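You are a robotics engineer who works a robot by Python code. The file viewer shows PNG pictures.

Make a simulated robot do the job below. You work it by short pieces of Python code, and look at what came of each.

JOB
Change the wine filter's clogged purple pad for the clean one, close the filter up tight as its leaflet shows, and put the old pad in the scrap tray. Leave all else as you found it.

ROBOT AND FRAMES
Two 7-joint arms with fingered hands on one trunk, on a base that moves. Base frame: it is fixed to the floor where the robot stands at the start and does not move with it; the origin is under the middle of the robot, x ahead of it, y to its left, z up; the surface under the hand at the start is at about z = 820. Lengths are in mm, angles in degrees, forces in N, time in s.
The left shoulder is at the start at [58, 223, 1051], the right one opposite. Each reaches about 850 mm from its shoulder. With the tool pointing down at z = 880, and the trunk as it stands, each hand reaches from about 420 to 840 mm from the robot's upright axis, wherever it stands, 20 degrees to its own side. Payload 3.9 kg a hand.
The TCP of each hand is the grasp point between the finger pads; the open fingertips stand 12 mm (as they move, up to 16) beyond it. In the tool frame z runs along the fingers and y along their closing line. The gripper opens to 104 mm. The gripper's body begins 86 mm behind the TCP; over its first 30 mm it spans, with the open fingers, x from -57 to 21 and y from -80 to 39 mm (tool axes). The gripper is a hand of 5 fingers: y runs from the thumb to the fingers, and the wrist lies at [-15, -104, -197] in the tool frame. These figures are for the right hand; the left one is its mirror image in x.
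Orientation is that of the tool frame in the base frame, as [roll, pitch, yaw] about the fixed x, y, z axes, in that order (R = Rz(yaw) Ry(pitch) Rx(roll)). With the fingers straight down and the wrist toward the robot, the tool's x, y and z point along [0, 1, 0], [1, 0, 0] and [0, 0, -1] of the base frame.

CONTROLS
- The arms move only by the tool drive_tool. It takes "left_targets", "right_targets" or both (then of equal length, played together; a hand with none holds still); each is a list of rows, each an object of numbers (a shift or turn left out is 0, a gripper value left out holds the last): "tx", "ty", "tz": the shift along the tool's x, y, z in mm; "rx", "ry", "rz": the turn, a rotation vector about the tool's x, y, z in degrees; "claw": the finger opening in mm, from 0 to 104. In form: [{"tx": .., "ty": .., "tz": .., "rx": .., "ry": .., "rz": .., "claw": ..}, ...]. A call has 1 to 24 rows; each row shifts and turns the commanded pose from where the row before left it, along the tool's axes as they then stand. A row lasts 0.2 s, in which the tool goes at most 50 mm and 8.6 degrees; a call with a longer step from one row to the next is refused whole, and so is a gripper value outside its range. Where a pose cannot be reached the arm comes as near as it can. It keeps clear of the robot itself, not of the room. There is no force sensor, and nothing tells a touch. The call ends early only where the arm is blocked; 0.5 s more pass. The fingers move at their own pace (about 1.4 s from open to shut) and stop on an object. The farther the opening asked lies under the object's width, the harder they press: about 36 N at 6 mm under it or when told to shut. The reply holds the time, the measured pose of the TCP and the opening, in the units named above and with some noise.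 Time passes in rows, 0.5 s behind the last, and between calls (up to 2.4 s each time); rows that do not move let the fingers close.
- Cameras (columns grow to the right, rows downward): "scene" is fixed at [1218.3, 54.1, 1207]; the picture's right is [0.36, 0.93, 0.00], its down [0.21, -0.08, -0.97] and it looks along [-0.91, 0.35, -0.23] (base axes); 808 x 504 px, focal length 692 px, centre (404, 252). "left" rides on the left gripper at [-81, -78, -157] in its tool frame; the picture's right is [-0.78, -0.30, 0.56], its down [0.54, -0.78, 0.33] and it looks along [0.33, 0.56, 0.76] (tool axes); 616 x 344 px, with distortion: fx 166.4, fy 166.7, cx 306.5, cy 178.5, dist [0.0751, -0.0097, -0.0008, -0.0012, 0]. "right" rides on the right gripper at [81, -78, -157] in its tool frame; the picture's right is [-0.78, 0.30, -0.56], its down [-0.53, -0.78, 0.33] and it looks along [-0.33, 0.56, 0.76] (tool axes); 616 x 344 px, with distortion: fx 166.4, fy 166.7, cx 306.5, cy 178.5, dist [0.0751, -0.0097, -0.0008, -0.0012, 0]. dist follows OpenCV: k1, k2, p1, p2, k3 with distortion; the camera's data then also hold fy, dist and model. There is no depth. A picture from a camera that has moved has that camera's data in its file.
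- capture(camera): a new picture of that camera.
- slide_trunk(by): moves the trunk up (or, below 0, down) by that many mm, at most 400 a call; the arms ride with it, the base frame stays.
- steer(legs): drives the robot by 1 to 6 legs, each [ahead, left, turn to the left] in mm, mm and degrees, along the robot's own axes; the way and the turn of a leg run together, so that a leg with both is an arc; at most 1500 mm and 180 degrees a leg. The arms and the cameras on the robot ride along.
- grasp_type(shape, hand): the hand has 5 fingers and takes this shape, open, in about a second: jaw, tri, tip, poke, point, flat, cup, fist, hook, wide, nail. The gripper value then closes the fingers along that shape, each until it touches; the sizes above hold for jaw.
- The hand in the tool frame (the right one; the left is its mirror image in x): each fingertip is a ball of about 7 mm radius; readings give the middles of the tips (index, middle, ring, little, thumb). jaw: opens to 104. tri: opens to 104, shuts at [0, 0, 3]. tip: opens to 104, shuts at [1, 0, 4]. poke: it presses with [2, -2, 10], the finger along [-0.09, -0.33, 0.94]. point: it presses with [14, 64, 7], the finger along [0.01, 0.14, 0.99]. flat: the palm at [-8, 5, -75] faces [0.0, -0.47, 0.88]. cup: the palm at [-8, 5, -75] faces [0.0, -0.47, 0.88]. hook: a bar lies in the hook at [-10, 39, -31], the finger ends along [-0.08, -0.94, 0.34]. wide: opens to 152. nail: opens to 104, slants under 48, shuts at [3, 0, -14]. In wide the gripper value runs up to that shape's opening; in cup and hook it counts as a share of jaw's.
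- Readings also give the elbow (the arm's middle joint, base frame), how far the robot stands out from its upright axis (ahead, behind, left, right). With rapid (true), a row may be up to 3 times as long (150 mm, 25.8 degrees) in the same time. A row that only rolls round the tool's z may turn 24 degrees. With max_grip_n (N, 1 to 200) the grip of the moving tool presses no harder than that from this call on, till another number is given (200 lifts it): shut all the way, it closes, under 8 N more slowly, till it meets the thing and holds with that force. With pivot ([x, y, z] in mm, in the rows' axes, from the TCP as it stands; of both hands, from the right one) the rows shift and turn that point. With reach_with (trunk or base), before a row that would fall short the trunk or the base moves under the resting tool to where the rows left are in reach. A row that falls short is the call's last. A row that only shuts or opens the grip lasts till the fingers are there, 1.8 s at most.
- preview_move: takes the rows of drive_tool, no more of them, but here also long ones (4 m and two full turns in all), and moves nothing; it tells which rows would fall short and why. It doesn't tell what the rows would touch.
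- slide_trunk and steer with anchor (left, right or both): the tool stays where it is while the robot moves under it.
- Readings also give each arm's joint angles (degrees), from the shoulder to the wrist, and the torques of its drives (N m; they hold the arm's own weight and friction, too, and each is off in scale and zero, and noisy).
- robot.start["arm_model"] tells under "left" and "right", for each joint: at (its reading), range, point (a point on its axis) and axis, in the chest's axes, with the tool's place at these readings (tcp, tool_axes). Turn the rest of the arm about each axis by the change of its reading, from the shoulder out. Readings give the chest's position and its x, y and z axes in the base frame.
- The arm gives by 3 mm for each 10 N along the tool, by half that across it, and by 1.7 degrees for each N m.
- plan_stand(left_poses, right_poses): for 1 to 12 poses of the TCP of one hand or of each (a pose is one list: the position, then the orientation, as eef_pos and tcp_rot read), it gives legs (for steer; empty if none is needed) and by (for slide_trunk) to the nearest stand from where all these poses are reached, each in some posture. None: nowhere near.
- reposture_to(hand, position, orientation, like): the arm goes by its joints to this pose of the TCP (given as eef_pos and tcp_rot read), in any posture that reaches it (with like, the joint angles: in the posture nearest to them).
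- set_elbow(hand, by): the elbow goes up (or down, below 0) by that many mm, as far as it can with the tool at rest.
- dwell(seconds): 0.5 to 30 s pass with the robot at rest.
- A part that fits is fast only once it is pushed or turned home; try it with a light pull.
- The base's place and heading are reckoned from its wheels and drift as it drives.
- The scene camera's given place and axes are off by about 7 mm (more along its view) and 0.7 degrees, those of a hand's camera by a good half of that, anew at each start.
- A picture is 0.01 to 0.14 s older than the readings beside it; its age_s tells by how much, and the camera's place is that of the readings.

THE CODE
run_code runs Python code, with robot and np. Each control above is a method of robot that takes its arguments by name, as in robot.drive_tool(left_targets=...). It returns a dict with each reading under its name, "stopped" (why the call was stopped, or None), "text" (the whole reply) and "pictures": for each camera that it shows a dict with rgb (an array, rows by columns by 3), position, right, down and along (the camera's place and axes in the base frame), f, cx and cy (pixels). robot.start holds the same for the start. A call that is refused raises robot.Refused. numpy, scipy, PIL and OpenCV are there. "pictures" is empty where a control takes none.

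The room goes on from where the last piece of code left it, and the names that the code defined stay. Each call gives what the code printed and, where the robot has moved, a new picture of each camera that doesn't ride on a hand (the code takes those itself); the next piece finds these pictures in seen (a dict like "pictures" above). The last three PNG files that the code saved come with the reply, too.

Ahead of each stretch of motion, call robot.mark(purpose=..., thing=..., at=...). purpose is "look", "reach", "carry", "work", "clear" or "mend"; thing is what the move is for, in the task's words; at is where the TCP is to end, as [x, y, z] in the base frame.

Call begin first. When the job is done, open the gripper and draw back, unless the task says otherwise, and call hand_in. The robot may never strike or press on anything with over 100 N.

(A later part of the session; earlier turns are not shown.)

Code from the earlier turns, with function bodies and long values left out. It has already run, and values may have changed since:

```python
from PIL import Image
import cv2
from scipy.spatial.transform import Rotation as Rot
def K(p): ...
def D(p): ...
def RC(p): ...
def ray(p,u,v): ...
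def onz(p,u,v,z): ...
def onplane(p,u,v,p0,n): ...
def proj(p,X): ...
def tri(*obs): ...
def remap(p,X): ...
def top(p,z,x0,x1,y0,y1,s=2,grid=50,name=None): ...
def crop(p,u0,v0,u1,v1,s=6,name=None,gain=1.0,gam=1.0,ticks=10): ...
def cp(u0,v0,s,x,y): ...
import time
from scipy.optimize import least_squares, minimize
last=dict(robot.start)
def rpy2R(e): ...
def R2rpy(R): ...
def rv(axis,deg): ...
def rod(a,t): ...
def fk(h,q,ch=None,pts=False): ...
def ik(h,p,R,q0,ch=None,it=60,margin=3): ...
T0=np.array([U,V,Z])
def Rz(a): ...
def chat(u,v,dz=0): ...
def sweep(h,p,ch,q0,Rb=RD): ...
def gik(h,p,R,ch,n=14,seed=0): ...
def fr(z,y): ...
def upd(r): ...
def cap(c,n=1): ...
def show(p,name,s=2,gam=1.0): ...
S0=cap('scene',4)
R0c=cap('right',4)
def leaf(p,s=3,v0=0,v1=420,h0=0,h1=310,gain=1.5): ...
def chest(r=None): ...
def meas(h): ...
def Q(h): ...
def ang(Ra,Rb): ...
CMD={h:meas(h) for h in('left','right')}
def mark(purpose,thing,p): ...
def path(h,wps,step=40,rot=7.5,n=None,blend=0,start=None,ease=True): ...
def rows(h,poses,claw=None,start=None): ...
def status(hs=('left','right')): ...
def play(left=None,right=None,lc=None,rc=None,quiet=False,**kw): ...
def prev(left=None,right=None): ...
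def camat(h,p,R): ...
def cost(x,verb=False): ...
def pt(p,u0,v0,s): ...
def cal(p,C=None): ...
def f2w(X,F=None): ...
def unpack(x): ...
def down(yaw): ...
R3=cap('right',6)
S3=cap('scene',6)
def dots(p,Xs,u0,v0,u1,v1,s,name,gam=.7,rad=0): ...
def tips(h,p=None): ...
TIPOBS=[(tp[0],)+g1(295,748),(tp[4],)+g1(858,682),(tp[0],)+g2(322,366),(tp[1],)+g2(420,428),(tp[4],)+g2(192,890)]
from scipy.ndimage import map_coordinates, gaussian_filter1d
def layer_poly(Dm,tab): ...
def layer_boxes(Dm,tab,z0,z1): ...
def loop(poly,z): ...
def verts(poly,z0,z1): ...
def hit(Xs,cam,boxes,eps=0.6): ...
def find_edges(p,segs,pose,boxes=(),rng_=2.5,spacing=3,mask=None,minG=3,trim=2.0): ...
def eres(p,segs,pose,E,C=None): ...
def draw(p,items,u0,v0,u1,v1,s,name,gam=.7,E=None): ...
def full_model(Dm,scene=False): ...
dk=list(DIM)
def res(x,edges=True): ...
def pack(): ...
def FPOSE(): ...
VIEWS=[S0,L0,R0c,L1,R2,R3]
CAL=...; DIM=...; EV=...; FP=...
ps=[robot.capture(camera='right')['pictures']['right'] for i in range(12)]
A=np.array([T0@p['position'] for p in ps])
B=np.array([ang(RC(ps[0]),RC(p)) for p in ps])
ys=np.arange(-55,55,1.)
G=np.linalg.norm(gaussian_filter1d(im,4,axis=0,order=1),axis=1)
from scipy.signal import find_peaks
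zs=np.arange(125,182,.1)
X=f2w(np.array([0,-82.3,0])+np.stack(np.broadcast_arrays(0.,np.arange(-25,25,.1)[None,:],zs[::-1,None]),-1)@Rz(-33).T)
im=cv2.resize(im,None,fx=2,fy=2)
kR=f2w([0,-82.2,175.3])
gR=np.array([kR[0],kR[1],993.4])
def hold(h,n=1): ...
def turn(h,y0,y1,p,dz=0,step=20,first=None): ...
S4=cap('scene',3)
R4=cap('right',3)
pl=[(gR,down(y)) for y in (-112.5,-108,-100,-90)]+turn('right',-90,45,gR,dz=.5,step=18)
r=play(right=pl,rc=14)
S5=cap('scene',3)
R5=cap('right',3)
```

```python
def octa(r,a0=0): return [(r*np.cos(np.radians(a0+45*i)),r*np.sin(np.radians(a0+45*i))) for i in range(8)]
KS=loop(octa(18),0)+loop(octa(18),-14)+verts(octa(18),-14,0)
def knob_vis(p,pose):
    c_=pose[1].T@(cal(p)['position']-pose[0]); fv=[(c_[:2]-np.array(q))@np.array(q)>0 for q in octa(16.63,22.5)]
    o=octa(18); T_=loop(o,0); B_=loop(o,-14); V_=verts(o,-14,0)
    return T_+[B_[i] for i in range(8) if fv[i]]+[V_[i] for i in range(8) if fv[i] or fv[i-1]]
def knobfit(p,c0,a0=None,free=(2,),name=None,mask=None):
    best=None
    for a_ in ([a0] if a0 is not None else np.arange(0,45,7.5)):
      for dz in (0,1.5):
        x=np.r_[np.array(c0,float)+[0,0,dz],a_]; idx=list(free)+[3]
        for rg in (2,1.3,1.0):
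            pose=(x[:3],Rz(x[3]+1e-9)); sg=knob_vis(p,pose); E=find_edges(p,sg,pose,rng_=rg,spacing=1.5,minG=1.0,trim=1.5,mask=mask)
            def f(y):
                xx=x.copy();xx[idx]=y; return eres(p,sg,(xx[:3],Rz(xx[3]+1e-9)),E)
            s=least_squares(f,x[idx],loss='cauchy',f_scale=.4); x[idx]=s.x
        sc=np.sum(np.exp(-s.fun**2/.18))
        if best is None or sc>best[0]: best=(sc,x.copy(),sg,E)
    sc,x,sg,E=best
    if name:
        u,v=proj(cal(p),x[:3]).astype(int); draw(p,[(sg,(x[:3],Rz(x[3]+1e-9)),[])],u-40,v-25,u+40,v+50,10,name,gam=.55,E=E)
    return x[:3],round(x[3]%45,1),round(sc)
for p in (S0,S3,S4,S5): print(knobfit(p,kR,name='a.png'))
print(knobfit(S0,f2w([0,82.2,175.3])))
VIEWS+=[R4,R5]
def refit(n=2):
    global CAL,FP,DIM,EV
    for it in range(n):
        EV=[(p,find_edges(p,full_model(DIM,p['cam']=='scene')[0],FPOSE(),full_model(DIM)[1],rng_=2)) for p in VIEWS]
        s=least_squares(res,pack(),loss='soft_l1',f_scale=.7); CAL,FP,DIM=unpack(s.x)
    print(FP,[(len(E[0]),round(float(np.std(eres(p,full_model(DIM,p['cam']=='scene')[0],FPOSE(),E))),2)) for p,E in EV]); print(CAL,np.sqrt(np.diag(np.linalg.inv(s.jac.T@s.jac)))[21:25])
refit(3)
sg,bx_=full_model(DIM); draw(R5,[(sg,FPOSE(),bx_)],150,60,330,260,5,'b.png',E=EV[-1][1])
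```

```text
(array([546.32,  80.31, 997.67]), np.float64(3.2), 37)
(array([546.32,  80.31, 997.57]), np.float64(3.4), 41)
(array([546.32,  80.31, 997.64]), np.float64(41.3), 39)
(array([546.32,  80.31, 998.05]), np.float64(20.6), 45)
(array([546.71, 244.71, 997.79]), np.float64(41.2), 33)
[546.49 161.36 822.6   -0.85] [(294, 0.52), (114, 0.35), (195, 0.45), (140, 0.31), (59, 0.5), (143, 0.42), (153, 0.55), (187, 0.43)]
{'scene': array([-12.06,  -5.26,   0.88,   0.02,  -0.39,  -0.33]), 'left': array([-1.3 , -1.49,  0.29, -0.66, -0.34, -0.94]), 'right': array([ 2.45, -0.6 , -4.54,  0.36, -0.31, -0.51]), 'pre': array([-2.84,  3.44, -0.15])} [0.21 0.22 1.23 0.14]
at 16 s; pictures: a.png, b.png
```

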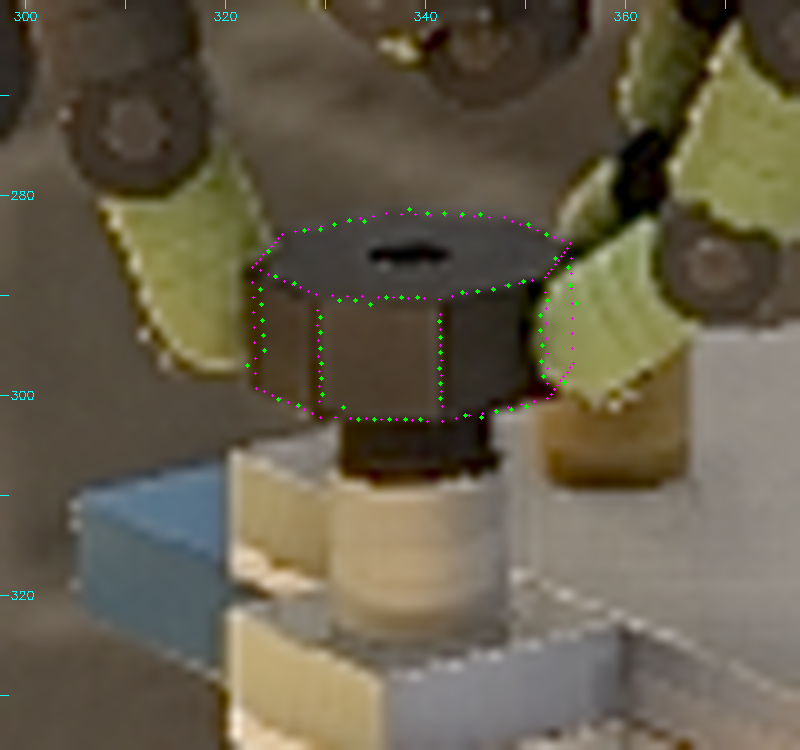

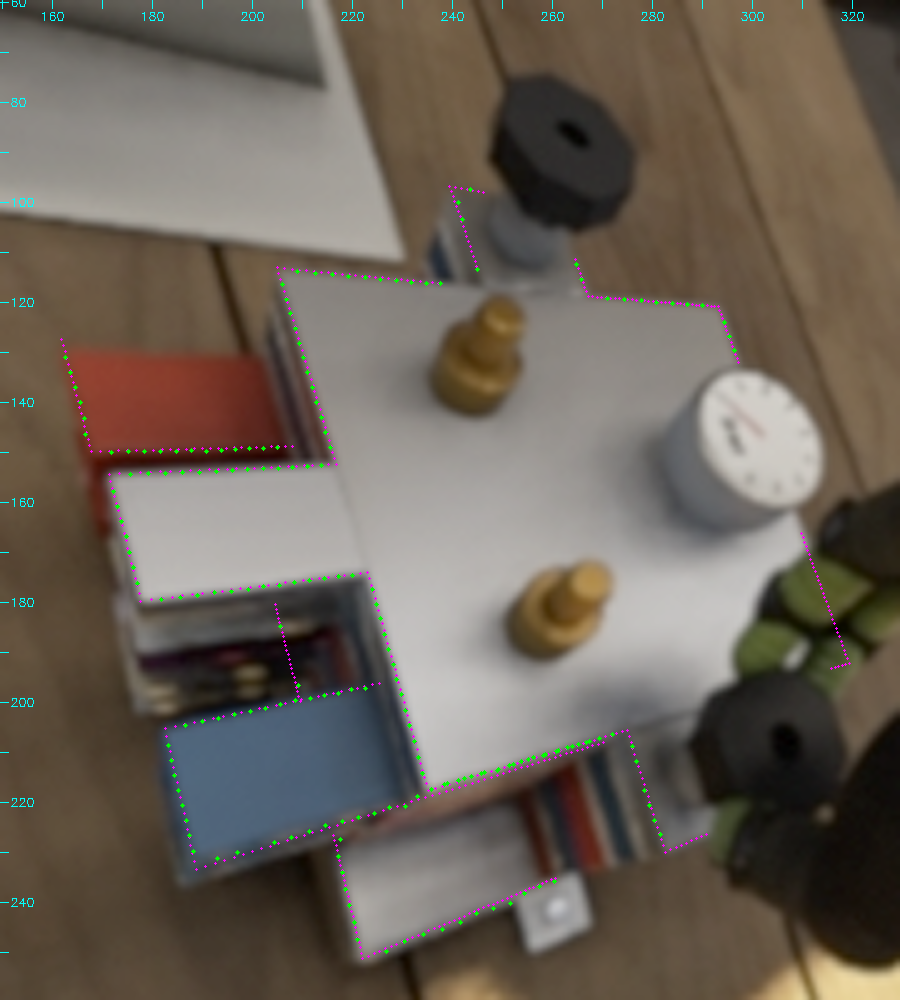

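```python
_fm=full_model
def full_model(Dm,scene=False):
    zb,zt=Dm['zb'],Dm['zt']; bx,by=Dm['bx'],Dm['by']; bp=[(bx,-by),(bx,by),(-bx,by),(-bx,-by)]
    tp_=layer_poly(Dm,'c'); segs=loop(tp_,zt)+loop(bp,zb); boxes=_fm(Dm)[1]
    segs+=loop(layer_poly(Dm,'r'),Dm['zbl'])[7:9]+loop(layer_poly(Dm,'l'),Dm['zr'])[6:8]
    if scene: segs+=verts(bp,0,zb)+[v for i,v in enumerate(verts(tp_,zb,zt)) if i in(0,1,13,14,15)]
    return segs,boxes
def cal(p,C=None):
    C=C or CAL; x=C[p['cam']]+C.get(id(p),0); q=dict(p); M=RC(p)
    pos=p['position']+M.T@x[:3]; M=rod_v(np.radians(x[3:]))@M
    if p.get('pre'):
        Rr=rod((0,0,1),np.radians(C['pre'][2])); pos=Rr@pos+[C['pre'][0],C['pre'][1],0]; M=M@Rr.T
    q['position']=pos; q['right'],q['down'],q['along']=M; return q
def rod_v(w):
    t=np.linalg.norm(w); return np.eye(3) if t<1e-12 else rod(w/t,t)
def hv(): return [p for p in VIEWS if p['cam']!='scene']
def pack(): return np.r_[CAL['scene'],CAL['left'],CAL['right'],CAL['pre'],FP,[DIM[k] for k in dk],np.concatenate([CAL.get(id(p),np.zeros(6)) for p in hv()])]
def unpack(x):
    C=dict(scene=x[:6],left=x[6:12],right=x[12:18],pre=x[18:21]); n=25+len(dk)
    for i,p in enumerate(hv()): C[id(p)]=x[n+6*i:n+6*i+6]
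    return C,x[21:25],dict(zip(dk,x[25:n]))
_res=res
def res(x):
    n=25+len(dk); return np.r_[_res(x),x[n:]/np.tile([.6,.6,.6,.15,.15,.15],len(hv()))]
def loss_data(z):
    t=1+z; r=np.array([2*(t**.5-1),t**-.5,-.5*t**-1.5]); k=22+6*len(hv()); r[0,-k:]=z[-k:]; r[1,-k:]=1; r[2,-k:]=0; return r
def refit(n=2):
    global CAL,FP,DIM,EV
    for it in range(n):
        EV=[(p,find_edges(p,full_model(DIM,p['cam']=='scene')[0],FPOSE(),full_model(DIM)[1],rng_=2)) for p in VIEWS]
        s=least_squares(res,pack(),loss=loss_data,f_scale=.7,max_nfev=12); CAL,FP,DIM=unpack(s.x)
    print(FP,[(len(E[0]),round(float(np.std(eres(p,full_model(DIM,p['cam']=='scene')[0],FPOSE(),E))),2)) for p,E in EV]); 
    for k,v in CAL.items(): print(k,v)
    print(np.sqrt(np.diag(np.linalg.inv(s.jac.T@s.jac)))[21:25],{k:round(float(v),1) for k,v in DIM.items()})
t_=time.time();refit(2);print(time.time()-t_,f2w([0,-82.2,175.3]),[(proj(cal(p),X)-uv) for X,p,uv in TIPOBS])
p=robot.capture(camera='right')['pictures']['right']; print(T0@p['position'],R5['position'])
```

```text
[545.94 161.87 822.07  -0.08] [(286, 0.51), (106, 0.26), (179, 0.31), (139, 0.3), (59, 0.41), (143, 0.17), (153, 0.21), (162, 0.23)]
scene [-2.3  -4.49  0.23 -0.03  0.29 -0.18]
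left [ 0.37  1.07 -2.14 -0.28 -0.23 -0.37]
right [ 3.68  0.5  -4.17  0.13  0.19  0.06]
pre [ 0.36  1.03 -0.08]
140200833505856 [ 0.01 -0.06  0.06 -0.03  0.   -0.06]
140200833508800 [ 0.12 -0.07 -0.31 -0.01  0.03  0.05]
140200833656064 [ 0.01  0.12 -0.18 -0.04 -0.06 -0.03]
140200824638400 [ 0.11  0.41  0.15  0.14 -0.06  0.07]
140200833474112 [ 0.09 -0.08 -0.    0.   -0.05  0.03]
140200804576128 [-0.38  0.01 -0.05  0.07  0.15 -0.1 ]
140200833548480 [ 0.27 -0.23 -0.03 -0.17 -0.02 -0.04]
[0.43 0.46 1.3  0.17] {'a': 65.7, 'w': 16.1, 'e': 98.0, 'zt': 132.7, 'zb': 38.5, 'bx': 69.4, 'by': 98.6, 'k': 82.2, 'zk': 175.5, 't': 105.7, 'tw': 13.7, 'zr': 97.9, 'zbl': 117.1, 'sy': 111.9, 'pw': 29.3}
33.90360116958618 [545.82  79.67 997.37] [array([-1.71, -0.33]), array([ 0.11, -0.47]), array([-0.07, -0.53]), array([-0.51, -0.89]), array([0.03, 1.03])]
[ 428.77   81.49 1149.6 ] [ 428.77   81.49 1149.6 ]
at 16 s; pictures: none, as the robot has not moved
```

```python
kR=f2w([0,-82.2,175.3]); kL=f2w([0,82.2,175.3])
z0R=knobfit(S0,kR)[0][2]; z0L=knobfit(S0,kL)[0][2]; print(z0R,z0L)
axR=np.array([546.3,80.5]); HIST=[knobfit(S5,kR)[0][2]-z0R]
def stroke(h,ax,zg,ya,yb,dz,op=46,cl=18,step=23,step2=20,**kw):
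    """open, roll back to ya, close, turn to yb"""
    p0,R0=CMD[h]; y0=np.degrees(np.arctan2(R0[1,1],R0[0,1])); g=np.r_[ax,zg]
    back=turn(h,y0,ya,p0,step=step); back=[(p0+(g-p0)*(i+1)/len(back),R) for i,(p,R) in enumerate(back)]
    fw=turn(h,ya,yb,g,dz=dz,step=step2)
    pl=[CMD[h]]+back+[back[-1]]+fw; cl_=[op]+[None]*len(back)+[cl]+[None]*len(fw)
    return play(**{h:pl,h[0]+'c':cl_},quiet=True,**kw)
mark('work','right knob',gR)
for i in range(2):
    r=stroke('right',axR,993.3+HIST[-1],-112.5,47.5,2.0)
    Sx=cap('scene',3); k_=knobfit(Sx,kR+[0,0,HIST[-1]+.5],name='a.png'); HIST.append(k_[0][2]-z0R); print(r['t'],k_,np.array(HIST),r['right_fingertips']); status(['right'])
    if HIST[-1]-HIST[-2]>1.1: break
```

```text
997.3580817920862 997.3471724282973
21.9 (array([545.82,  79.67, 998.47]), np.float64(40.8), 47) [0.42 1.12] [[7.5, 21.0, 3.3], [-11.2, 19.8, 2.8], [-25.4, -5.2, -65.8], [-37.3, -4.5, -72.3], [-3.2, -20.5, 1.8]]
right at [544.14  77.78 995.5 ] err [-2.16 -2.72 -0.22] rot err [ 0.15 -0.13  0.2 ] grip 24.4 q [ 125.   39.  -99.  100.  -78.   58. -165.] tq [11.99, -3.55, 11.85, -3.26, -0.03, -1.54, 0.16]
28.1 (array([545.82,  79.67, 998.93]), np.float64(39.4), 41) [0.42 1.12 1.57] [[9.7, 18.7, 3.5], [-7.2, 21.4, 3.9], [-24.8, -4.1, -65.6], [-37.3, -4.5, -72.3], [-5.9, -20.9, 1.3]]
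right at [544.45  79.99 994.7 ] err [-1.85 -0.51 -1.72] rot err [ 0.29 -0.13  0.4 ] grip 23.1 q [ 124.   39.  -99.  100.  -79.   57. -165.] tq [12.69, -0.61, 10.76, -4.17, -0.57, -1.06, 0.04]
at 28 s; pictures: scene, a.png
```

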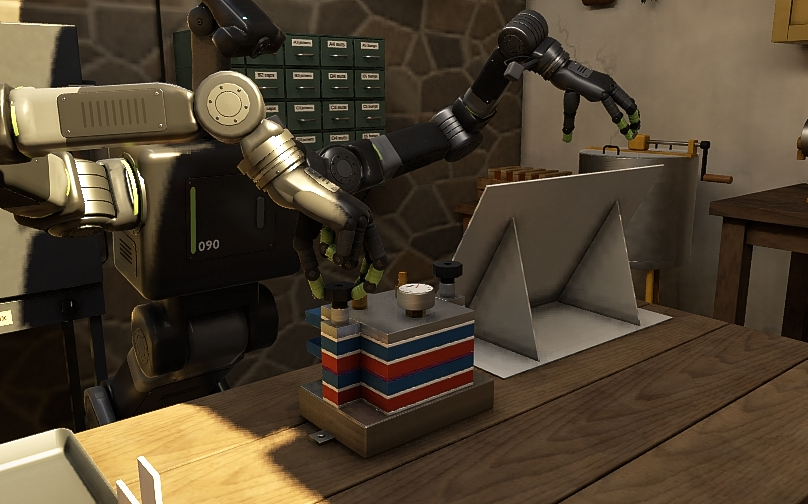

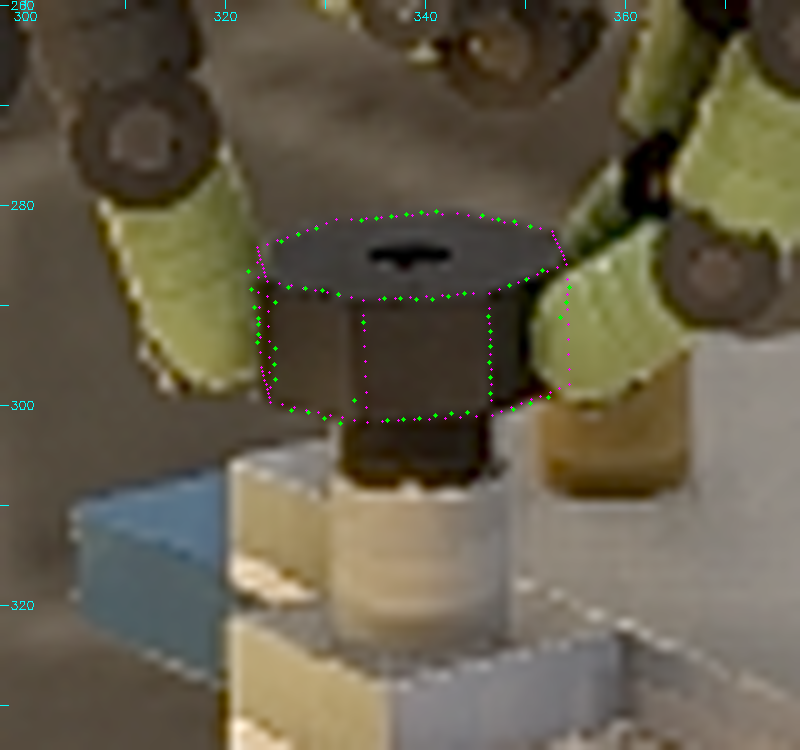

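```python
for i in range(4):
    r=stroke('right',axR,993.0+HIST[-1],-112.5,47.5,2.8)
    Sx=cap('scene',3); k_=knobfit(Sx,kR+[0,0,HIST[-1]+.5],name='a.png'); HIST.append(k_[0][2]-z0R); print(r['t'],k_,np.array(HIST),r['right_fingertips']); status(['right'])
    if HIST[-1]-HIST[-2]>1.0 or k_[2]<30: break
crop(Sx,300,260,380,335,10,'b.png',gam=.6)
```

```text
34.2 (array([545.82,  79.67, 999.6 ]), np.float64(13.6), 44) [0.42 1.12 1.57 2.24] [[9.2, 19.4, 3.8], [-10.3, 20.8, 4.3], [-24.6, -4.6, -66.0], [-37.5, -5.7, -70.4], [1.0, -21.2, 2.3]]
right at [544.49  77.56 994.3 ] err [-1.81 -2.94 -3.07] rot err [ 0.15 -0.13  0.2 ] grip 24.1 q [ 125.   39. -100.  100.  -78.   57. -165.] tq [12.68, -1.01, 11.36, -4.16, -0.59, -1.4, 0.07]
40.4 (array([ 545.82,   79.67, 1000.03]), np.float64(41.9), 41) [0.42 1.12 1.57 2.24 2.67] [[10.7, 21.4, 3.7], [-7.1, 20.3, 3.1], [-24.6, -4.6, -66.0], [-36.5, -4.0, -71.0], [-0.9, -21.6, 2.7]]
right at [545.54  75.95 995.5 ] err [-0.76 -4.55 -2.54] rot err [ 0.08 -0.21  0.3 ] grip 22.7 q [ 125.   39. -100.  100.  -78.   57. -166.] tq [12.81, -2.79, 13.25, -1.73, 0.76, -1.57, 0.15]
46.6 (array([ 545.82,   79.67, 1000.74]), np.float64(17.4), 43) [0.42 1.12 1.57 2.24 2.67 3.38] [[9.5, 18.9, 3.4], [-10.1, 21.2, 4.4], [-25.8, -3.8, -64.8], [-36.2, -5.9, -71.3], [-0.3, -21.6, 2.7]]
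right at [544.14  79.36 996.8 ] err [-2.16 -1.14 -1.67] rot err [ 0.01 -0.28  0.  ] grip 22.6 q [ 126.   39. -100.  100.  -78.   57. -165.] tq [12.93, 0.08, 11.33, -4.76, -0.71, -0.93, 0.08]
52.7 (array([ 545.82,   79.67, 1001.18]), np.float64(38.8), 42) [0.42 1.12 1.57 2.24 2.67 3.38 3.82] [[8.4, 20.3, 2.7], [-8.9, 20.4, 4.2], [-25.8, -3.8, -64.8], [-36.8, -5.3, -70.4], [-1.0, -20.4, 1.1]]
right at [545.95  76.86 996.2 ] err [-0.35 -3.64 -2.98] rot err [ 0.15 -0.28  0.1 ] grip 24.8 q [ 123.   39.  -99.  100.  -79.   57. -165.] tq [12.76, -2.09, 12.66, -3.56, -0.23, -1.88, 0.12]
at 53 s; pictures: scene, a.png, b.png
```

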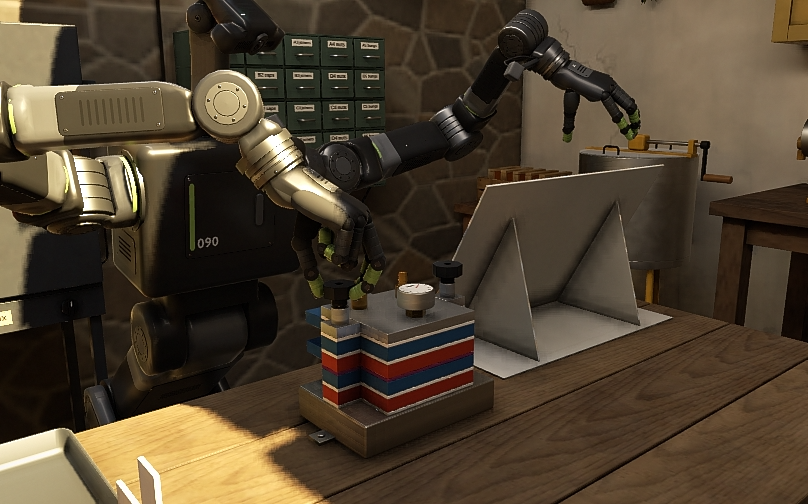

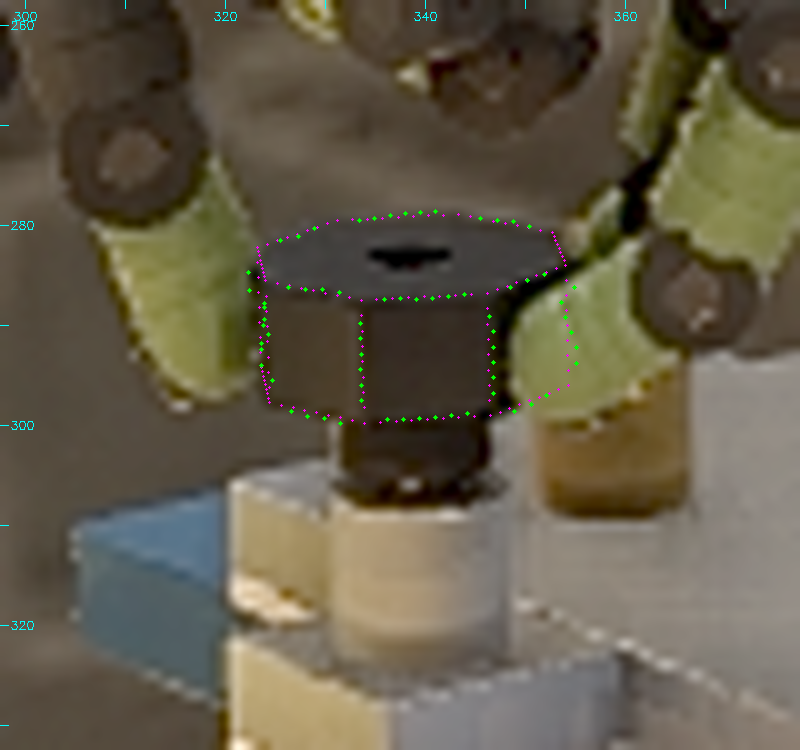

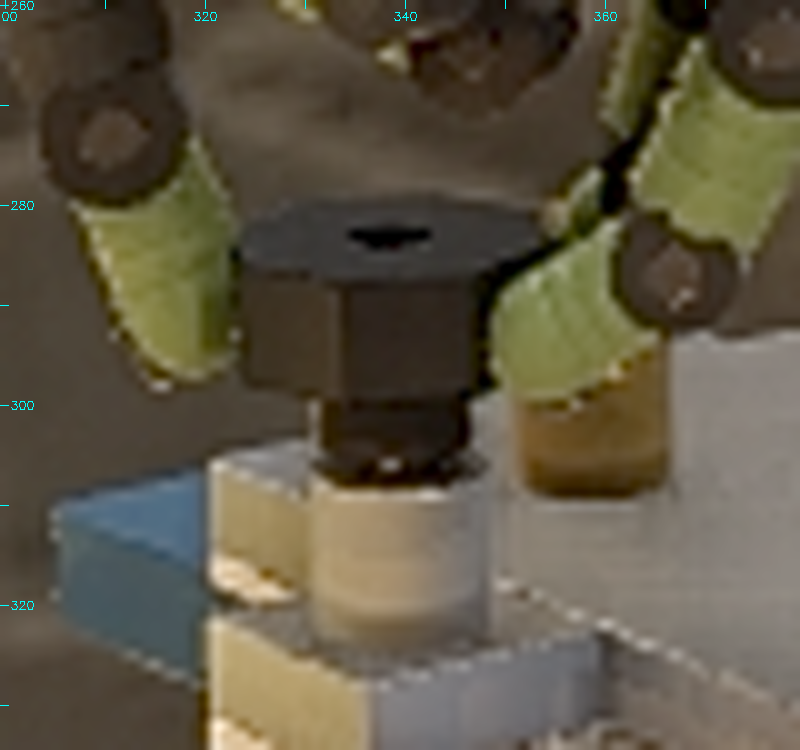

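```python
print(last['robot x, y, heading'],last['chest position'],last['trunk travel left (down, up)'])
axR=np.array([546.3,80.0])
for i in range(4):
    r=stroke('right',axR,993.6+HIST[-1],-112.5,47.5,2.8)
    Sx=cap('scene',3); k_=knobfit(Sx,kR+[0,0,HIST[-1]+.5],name='a.png'); HIST.append(k_[0][2]-z0R); print(r['t'],k_,np.array(HIST),r['right_fingertips']); status(['right'])
    if HIST[-1]-HIST[-2]>1.0 or k_[2]<30: break
crop(Sx,300,260,380,335,10,'b.png',gam=.6)
```

```text
[-27.0, 148.8, 18.0] [-13.6, 154.8, 1067.7] [-180.0, 211.0]
59.0 (array([ 545.82,   79.67, 1001.88]), np.float64(21.4), 43) [0.42 1.12 1.57 2.24 2.67 3.38 3.82 4.52] [[9.0, 18.9, 4.2], [-8.3, 21.5, 4.5], [-25.8, -3.8, -64.8], [-36.8, -5.2, -70.0], [-3.0, -21.4, 3.0]]
right at [543.88  79.23 995.9 ] err [-2.42 -0.77 -4.32] rot err [ 0.15 -0.28  0.3 ] grip 22.7 q [ 124.   39. -100.  100.  -78.   57. -165.] tq [12.29, 0.59, 10.36, -5.25, -1.06, -0.71, -0.01]
65.2 (array([ 545.82,   79.67, 1002.27]), np.float64(40.6), 47) [0.42 1.12 1.57 2.24 2.67 3.38 3.82 4.52 4.92] [[7.9, 21.3, 3.0], [-10.0, 20.2, 2.4], [-25.3, -4.1, -66.3], [-36.6, -5.7, -70.7], [-1.5, -21.4, 2.4]]
right at [545.82  77.12 995.5 ] err [-0.48 -2.88 -5.42] rot err [ 0.08 -0.21 -0.1 ] grip 26.1 q [ 123.   39. -100.  100.  -80.   56. -165.] tq [13.35, -1.71, 12.62, -4.43, -0.56, -1.72, 0.09]
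71.5 (array([ 545.82,   79.67, 1004.74]), np.float64(20.1), 40) [0.42 1.12 1.57 2.24 2.67 3.38 3.82 4.52 4.92 7.38] [[10.5, 19.1, 4.0], [-9.1, 21.2, 3.5], [-25.3, -4.1, -66.3], [-37.5, -6.0, -69.4], [0.3, -22.0, 3.6]]
right at [545.66  78.22 998.  ] err [-0.64 -1.78 -3.32] rot err [ 0.35  0.09 -0.1 ] grip 22.3 q [ 124.   39. -100.  100.  -78.   56. -165.] tq [11.35, -1.54, 9.22, -3.25, -0.51, -0.56, -0.03]
at 71 s; pictures: scene, a.png, b.png
```

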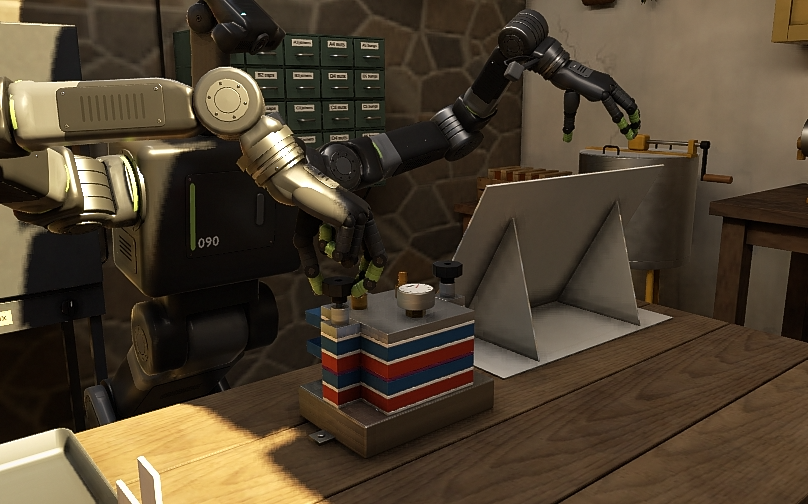

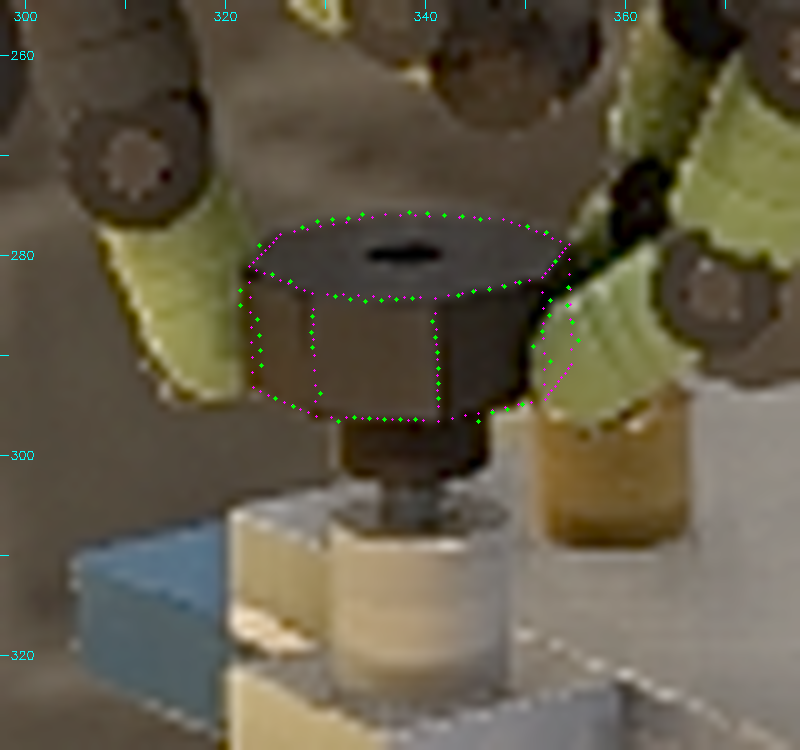

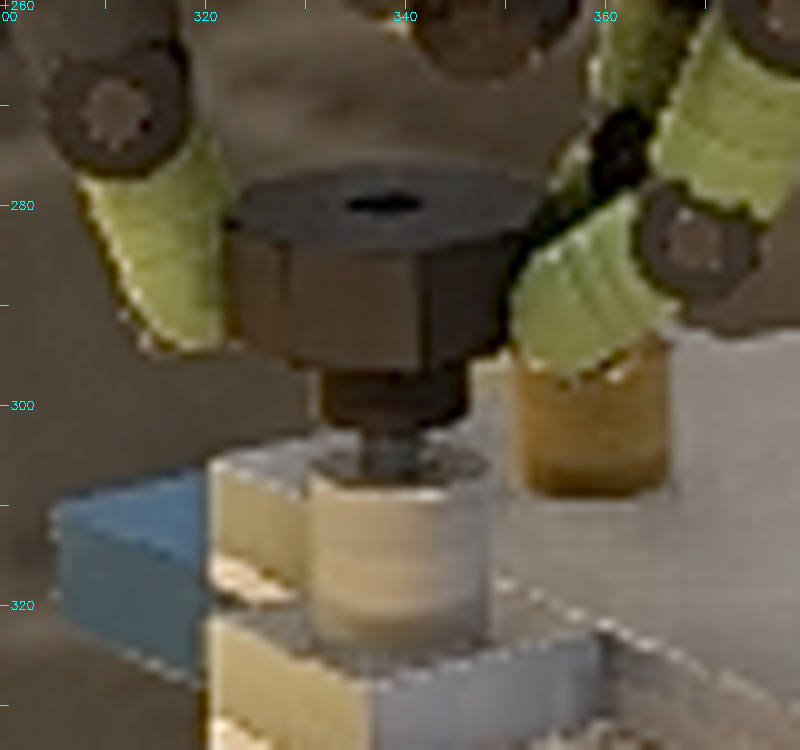

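```python
def toolpose(p):
    h=p['cam']; Rt=RC(p).T@MOUNT[h][1]; return p['position']-Rt@MOUNT[h][0],Rt
def orth(M): return Rot.from_matrix(M).as_matrix()
Mr=orth(np.array([[-0.7762,0.2960,-0.5567],[-0.5352,-0.7762,0.3333],[-0.3335,0.5567,0.7609]]))
MOUNT={'right':(np.array([81.2,-78.3,-157.]),Mr),'left':(np.array([-81.2,-78.3,-157.]),orth(Mr*np.array([[1,-1,-1],[-1,1,1],[-1,1,1]])))}
def sync(h,p=None,rot=False):
    m=meas(h); x=m[0] if p is None else (m[0]+toolpose(p)[0])/2
    print('sync',h,x-CMD[h][0], '' if p is None else (toolpose(p)[0]-m[0],ang(m[1],toolpose(p)[1])))
    CMD[h]=(x,m[1] if rot else CMD[h][1])
mark('carry','right knob',[560,-40,842])
p,R=CMD['right']
r=play(right=[(p+[0,0,z],R) for z in (3,9,18,28)])
R6=cap('right',4); S6=cap('scene',6); sync('right',R6)
crop(S6,300,230,380,335,10,'a.png',gam=.6); crop(R6,240,150,340,250,9,'b.png',gam=.6)
print(knobfit(S6,kR+[0,0,35],name='c.png'))
for X in ([560,-40,822],[560,-110,822],[500,-40,822],[620,-20,822],[750,162,822],[816,260,822],[816,64,822]): print(X,proj(cal(S6),np.array(X,float)))
```

```text
right at [ 546.32   77.69 1026.4 ] err [ 0.02 -2.31 -2.92] rot err [ 0.28  0.01 -0.2 ] grip 22.4 q [ 126.   38.  -98.   97.  -76.   60. -167.] tq [11.17, -2.21, 9.4, -3.29, -0.07, -0.56, 0.03]
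sync right [ 0.12 -1.5  -3.03] (array([ 0.19,  1.62, -0.24]), array([ 0.02,  0.01, -0.02]))
(array([ 545.82,   79.67, 1031.76]), np.float64(16.2), 36)
[560, -40, 822] [255.79 469.36]
[560, -110, 822] [191.79 493.27]
[500, -40, 822] [230.74 447.28]
[620, -20, 822] [301.69 487.19]
[750, 162, 822] [521.18 478.94]
[816, 260, 822] [632.65 473.02]
[816, 64, 822] [502.78 550.42]
at 73 s; pictures: scene, a.png, b.png, c.png
```

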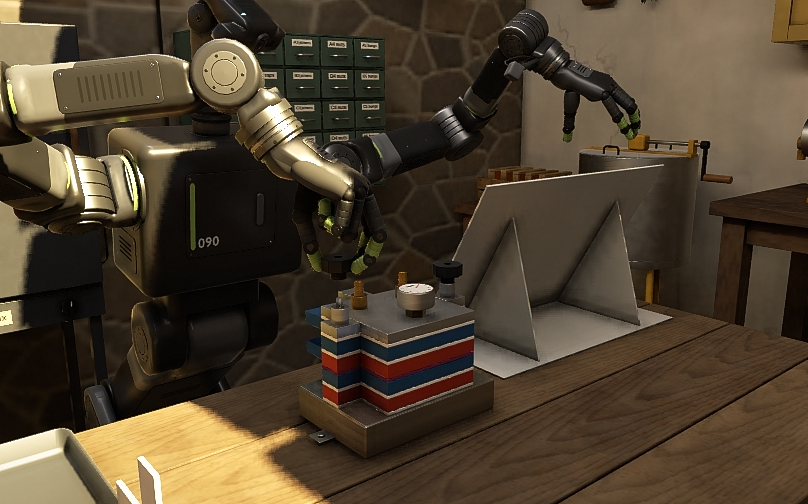

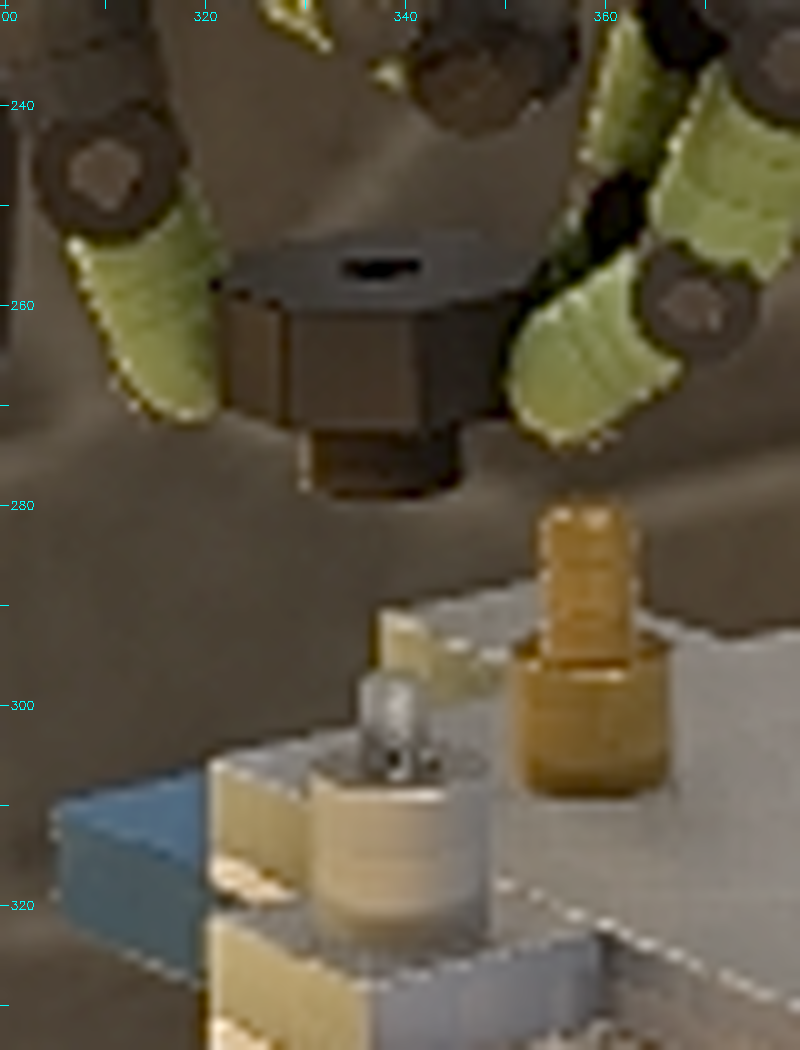

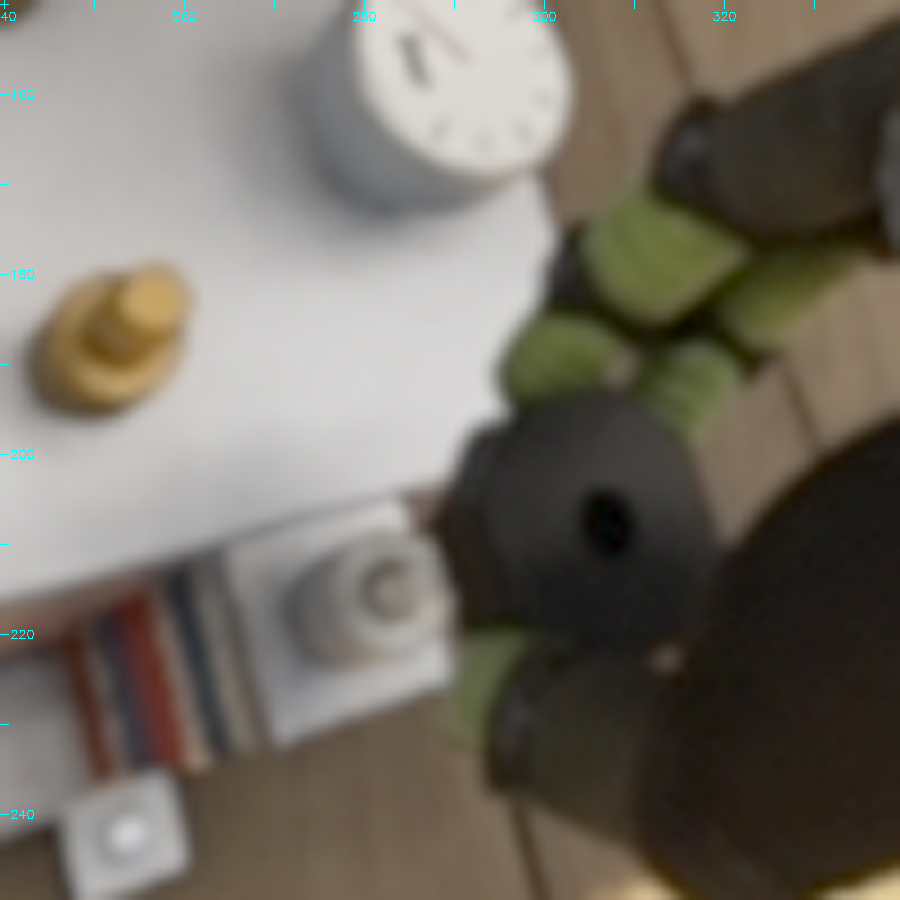

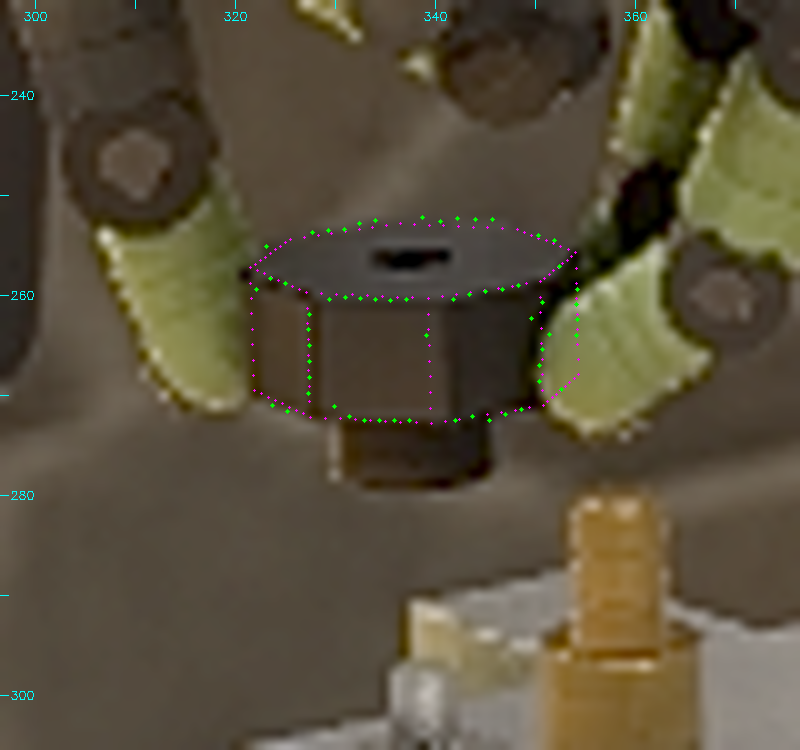

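```python
PKR=np.array([545,-35,840.3])
pl=path('right',[([546,-25,1022],down(40)),(PKR+[0,0,12],down(30))],blend=60)+[(PKR+[0,0,z],down(30)) for z in(5,0)]
prev(right=pl)
mark('carry','right knob',PKR)
r=play(right=pl)
S7=cap('scene',4); R7=cap('right',4); print(toolpose(R7)[0]); print(knobfit(S7,PKR+[0,0,5.5],free=(1,2),name='a.png'))
crop(R7,240,150,340,250,9,'b.png',gam=.8)
```

```text
every row is in reach
right fingertips at the last pose, as now bent (base frame): [[533.0, 158.0, 836.0], [548.0, 149.0, 836.0], [544.0, 118.0, 906.0], [551.0, 108.0, 910.0], [514.0, 121.0, 837.0]]
right at [544.   -34.77 840.3 ] err [-1.    0.23  0.  ] rot err [-0.09 -0.05 -0.  ] grip 22.7 q [ 114.   55. -111.  112. -106.   46. -145.] tq [10.2, -1.31, 9.7, -0.35, -0.43, -0.57, 0.03]
[545.59 -32.84 840.63]
(array([545.  , -35.34, 846.03]), np.float64(12.2), 40)
at 75 s; pictures: scene, a.png, b.png
```

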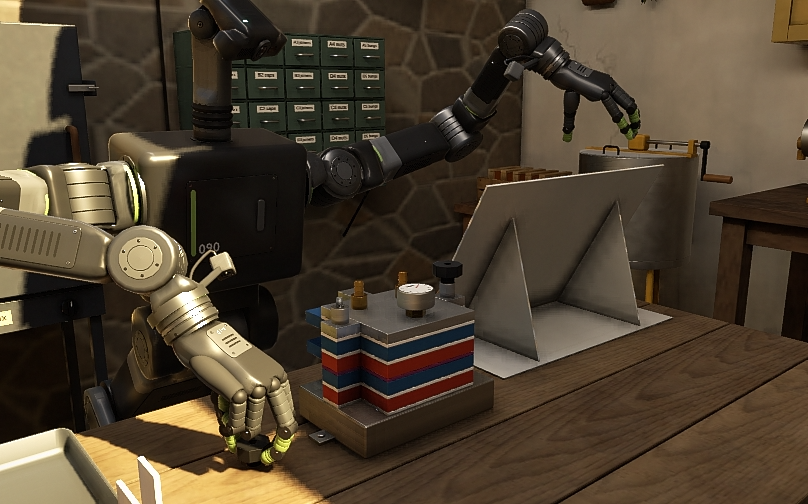

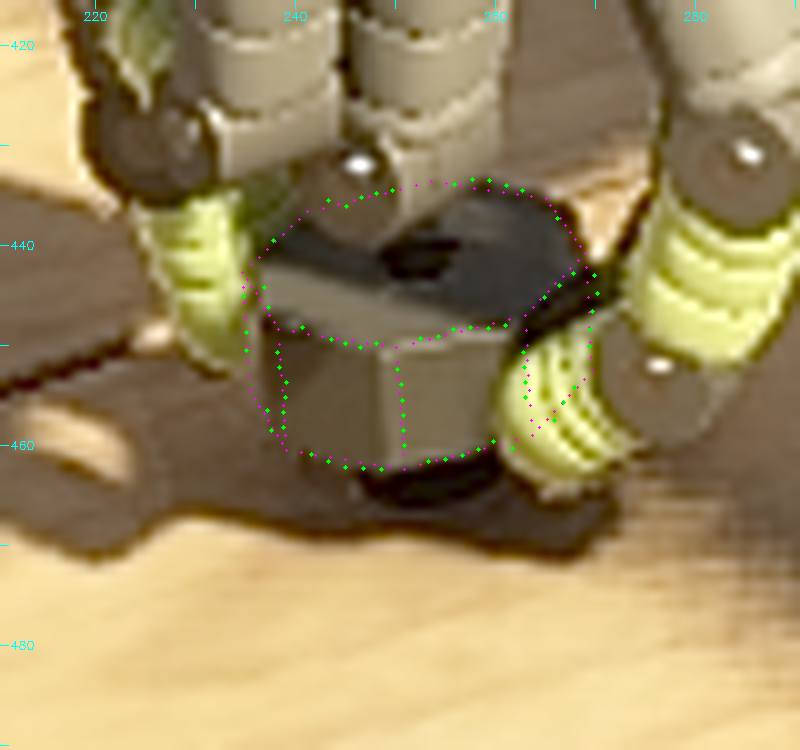

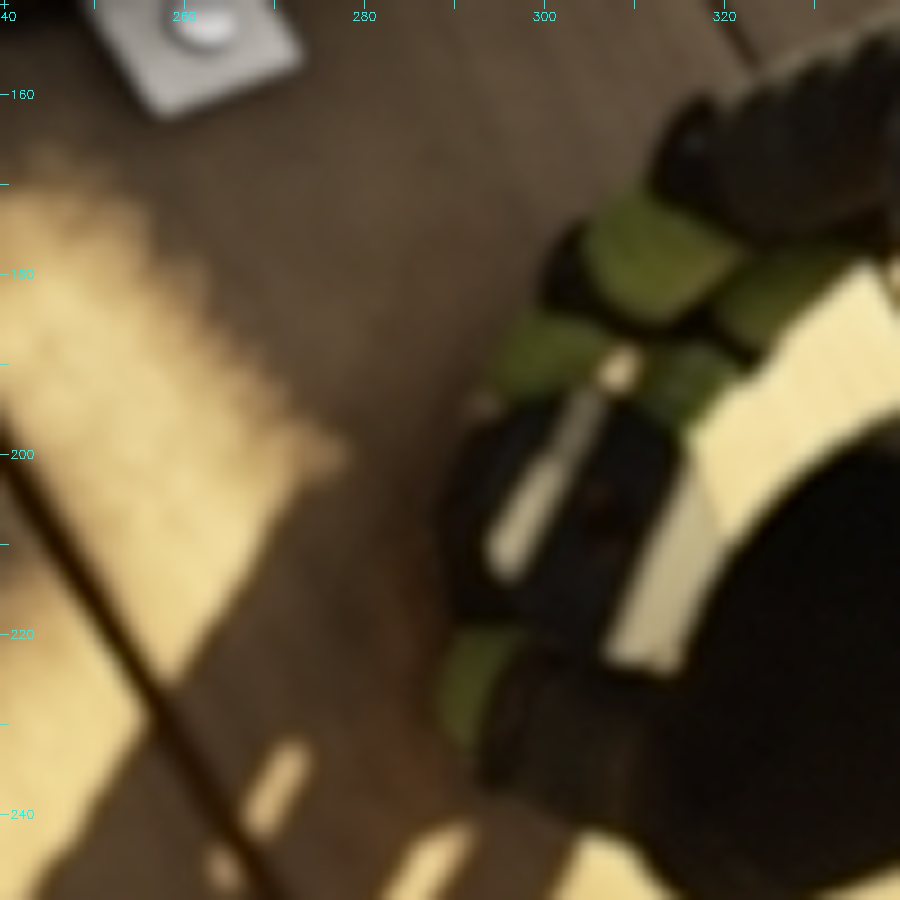

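```python
r=play(right=[(PKR+[0,0,-2.5],down(30))])
S8=cap('scene',4); print(knobfit(S8,PKR+[0,0,4.5],a0=8,free=(1,2)),knobfit(S7,PKR+[0,0,5.5],a0=8,free=(1,2)))
def shift(pa,pb,u0,v0,u1,v1):
    A=cv2.cvtColor(pa['rgb'][v0:v1,u0:u1],cv2.COLOR_RGB2GRAY).astype(np.float32);B=cv2.cvtColor(pb['rgb'],cv2.COLOR_RGB2GRAY).astype(np.float32)
    yy,xx=np.mgrid[v0:v1,u0:u1]
    s=least_squares(lambda d:(map_coordinates(B,[yy+d[1],xx+d[0]],order=1)-A).ravel(),[.1,.1],loss='soft_l1',f_scale=5,diff_step=None); return s.x
print('knob shift px',shift(S7,S8,238,443,258,463),'hand',shift(S7,S8,215,330,260,380))
mark('clear','right knob',PKR+[0,0,60])
r=play(right=[CMD['right']]+[(PKR+[0,0,z],down(30)) for z in(8,30,60)],rc=[50])
S9=cap('scene',4); R9=cap('right',4); sync('right',R9); print(knobfit(S9,PKR+[0,0,4.5],free=(1,2),name='a.png')); show(R9,'b.png')
```

```text
right at [545.32 -34.89 837.6 ] err [ 0.32  0.11 -0.2 ] rot err [-0.09 -0.05 -0.  ] grip 23.0 q [ 113.   56. -111.  112. -107.   46. -145.] tq [10.16, -1.46, 8.61, -0.42, -0.41, -0.51, 0.0]
(array([545.  , -34.86, 844.17]), np.float64(4.8), 46) (array([545.  , -34.72, 846.01]), np.float64(4.2), 38)
knob shift px [0.03 1.58] hand [-0.01  2.13]
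right at [544.6  -35.49 899.8 ] err [-0.4  -0.49 -0.5 ] rot err [-0.14  0.04 -0.  ] grip 50.1 q [ 118.   56. -107.  111.  -98.   52. -150.] tq [10.93, -1.84, 9.58, -0.99, -0.32, -0.51, 0.08]
sync right [-0.01  0.65 -0.23] (array([0.78, 2.29, 0.54]), array([-0.01, -0.07, -0.04]))
(array([545. , -35.4, 844.3]), np.float64(39.1), 51)
at 78 s; pictures: scene, a.png, b.png
```

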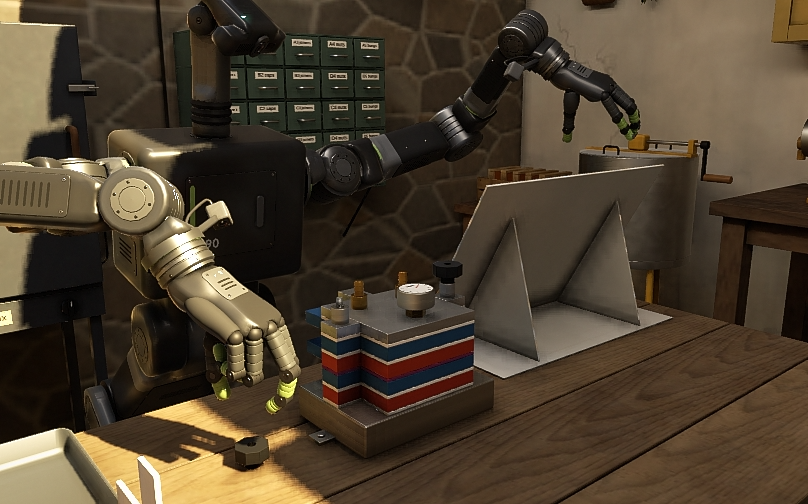

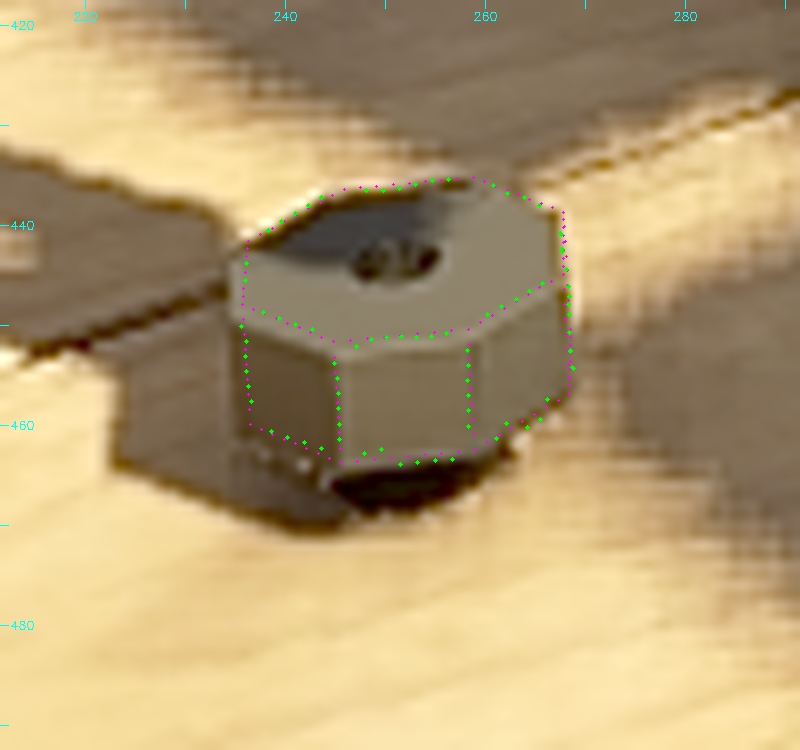

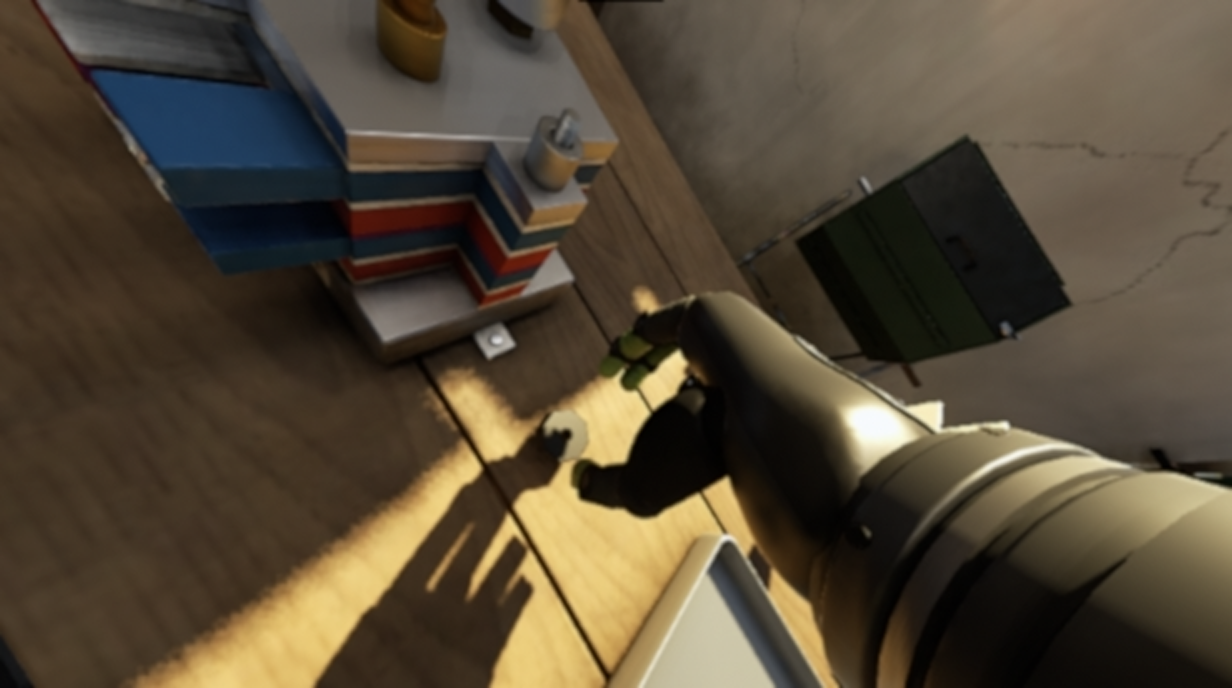

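```python
top(cal(R3),820,330,960,-560,280,1.5,50,'a.png'); top(cal(R0c),850,330,960,-560,280,1.5,50,'b.png'); crop(R3,0,0,330,160,4,'c.png',gam=1.6)
print(toolpose(R4)[0],toolpose(R3)[0])
```

```text
[545.21  79.67 993.45] [ 549.62   83.61 1032.91]
at 78 s; pictures: a.png, b.png, c.png
```

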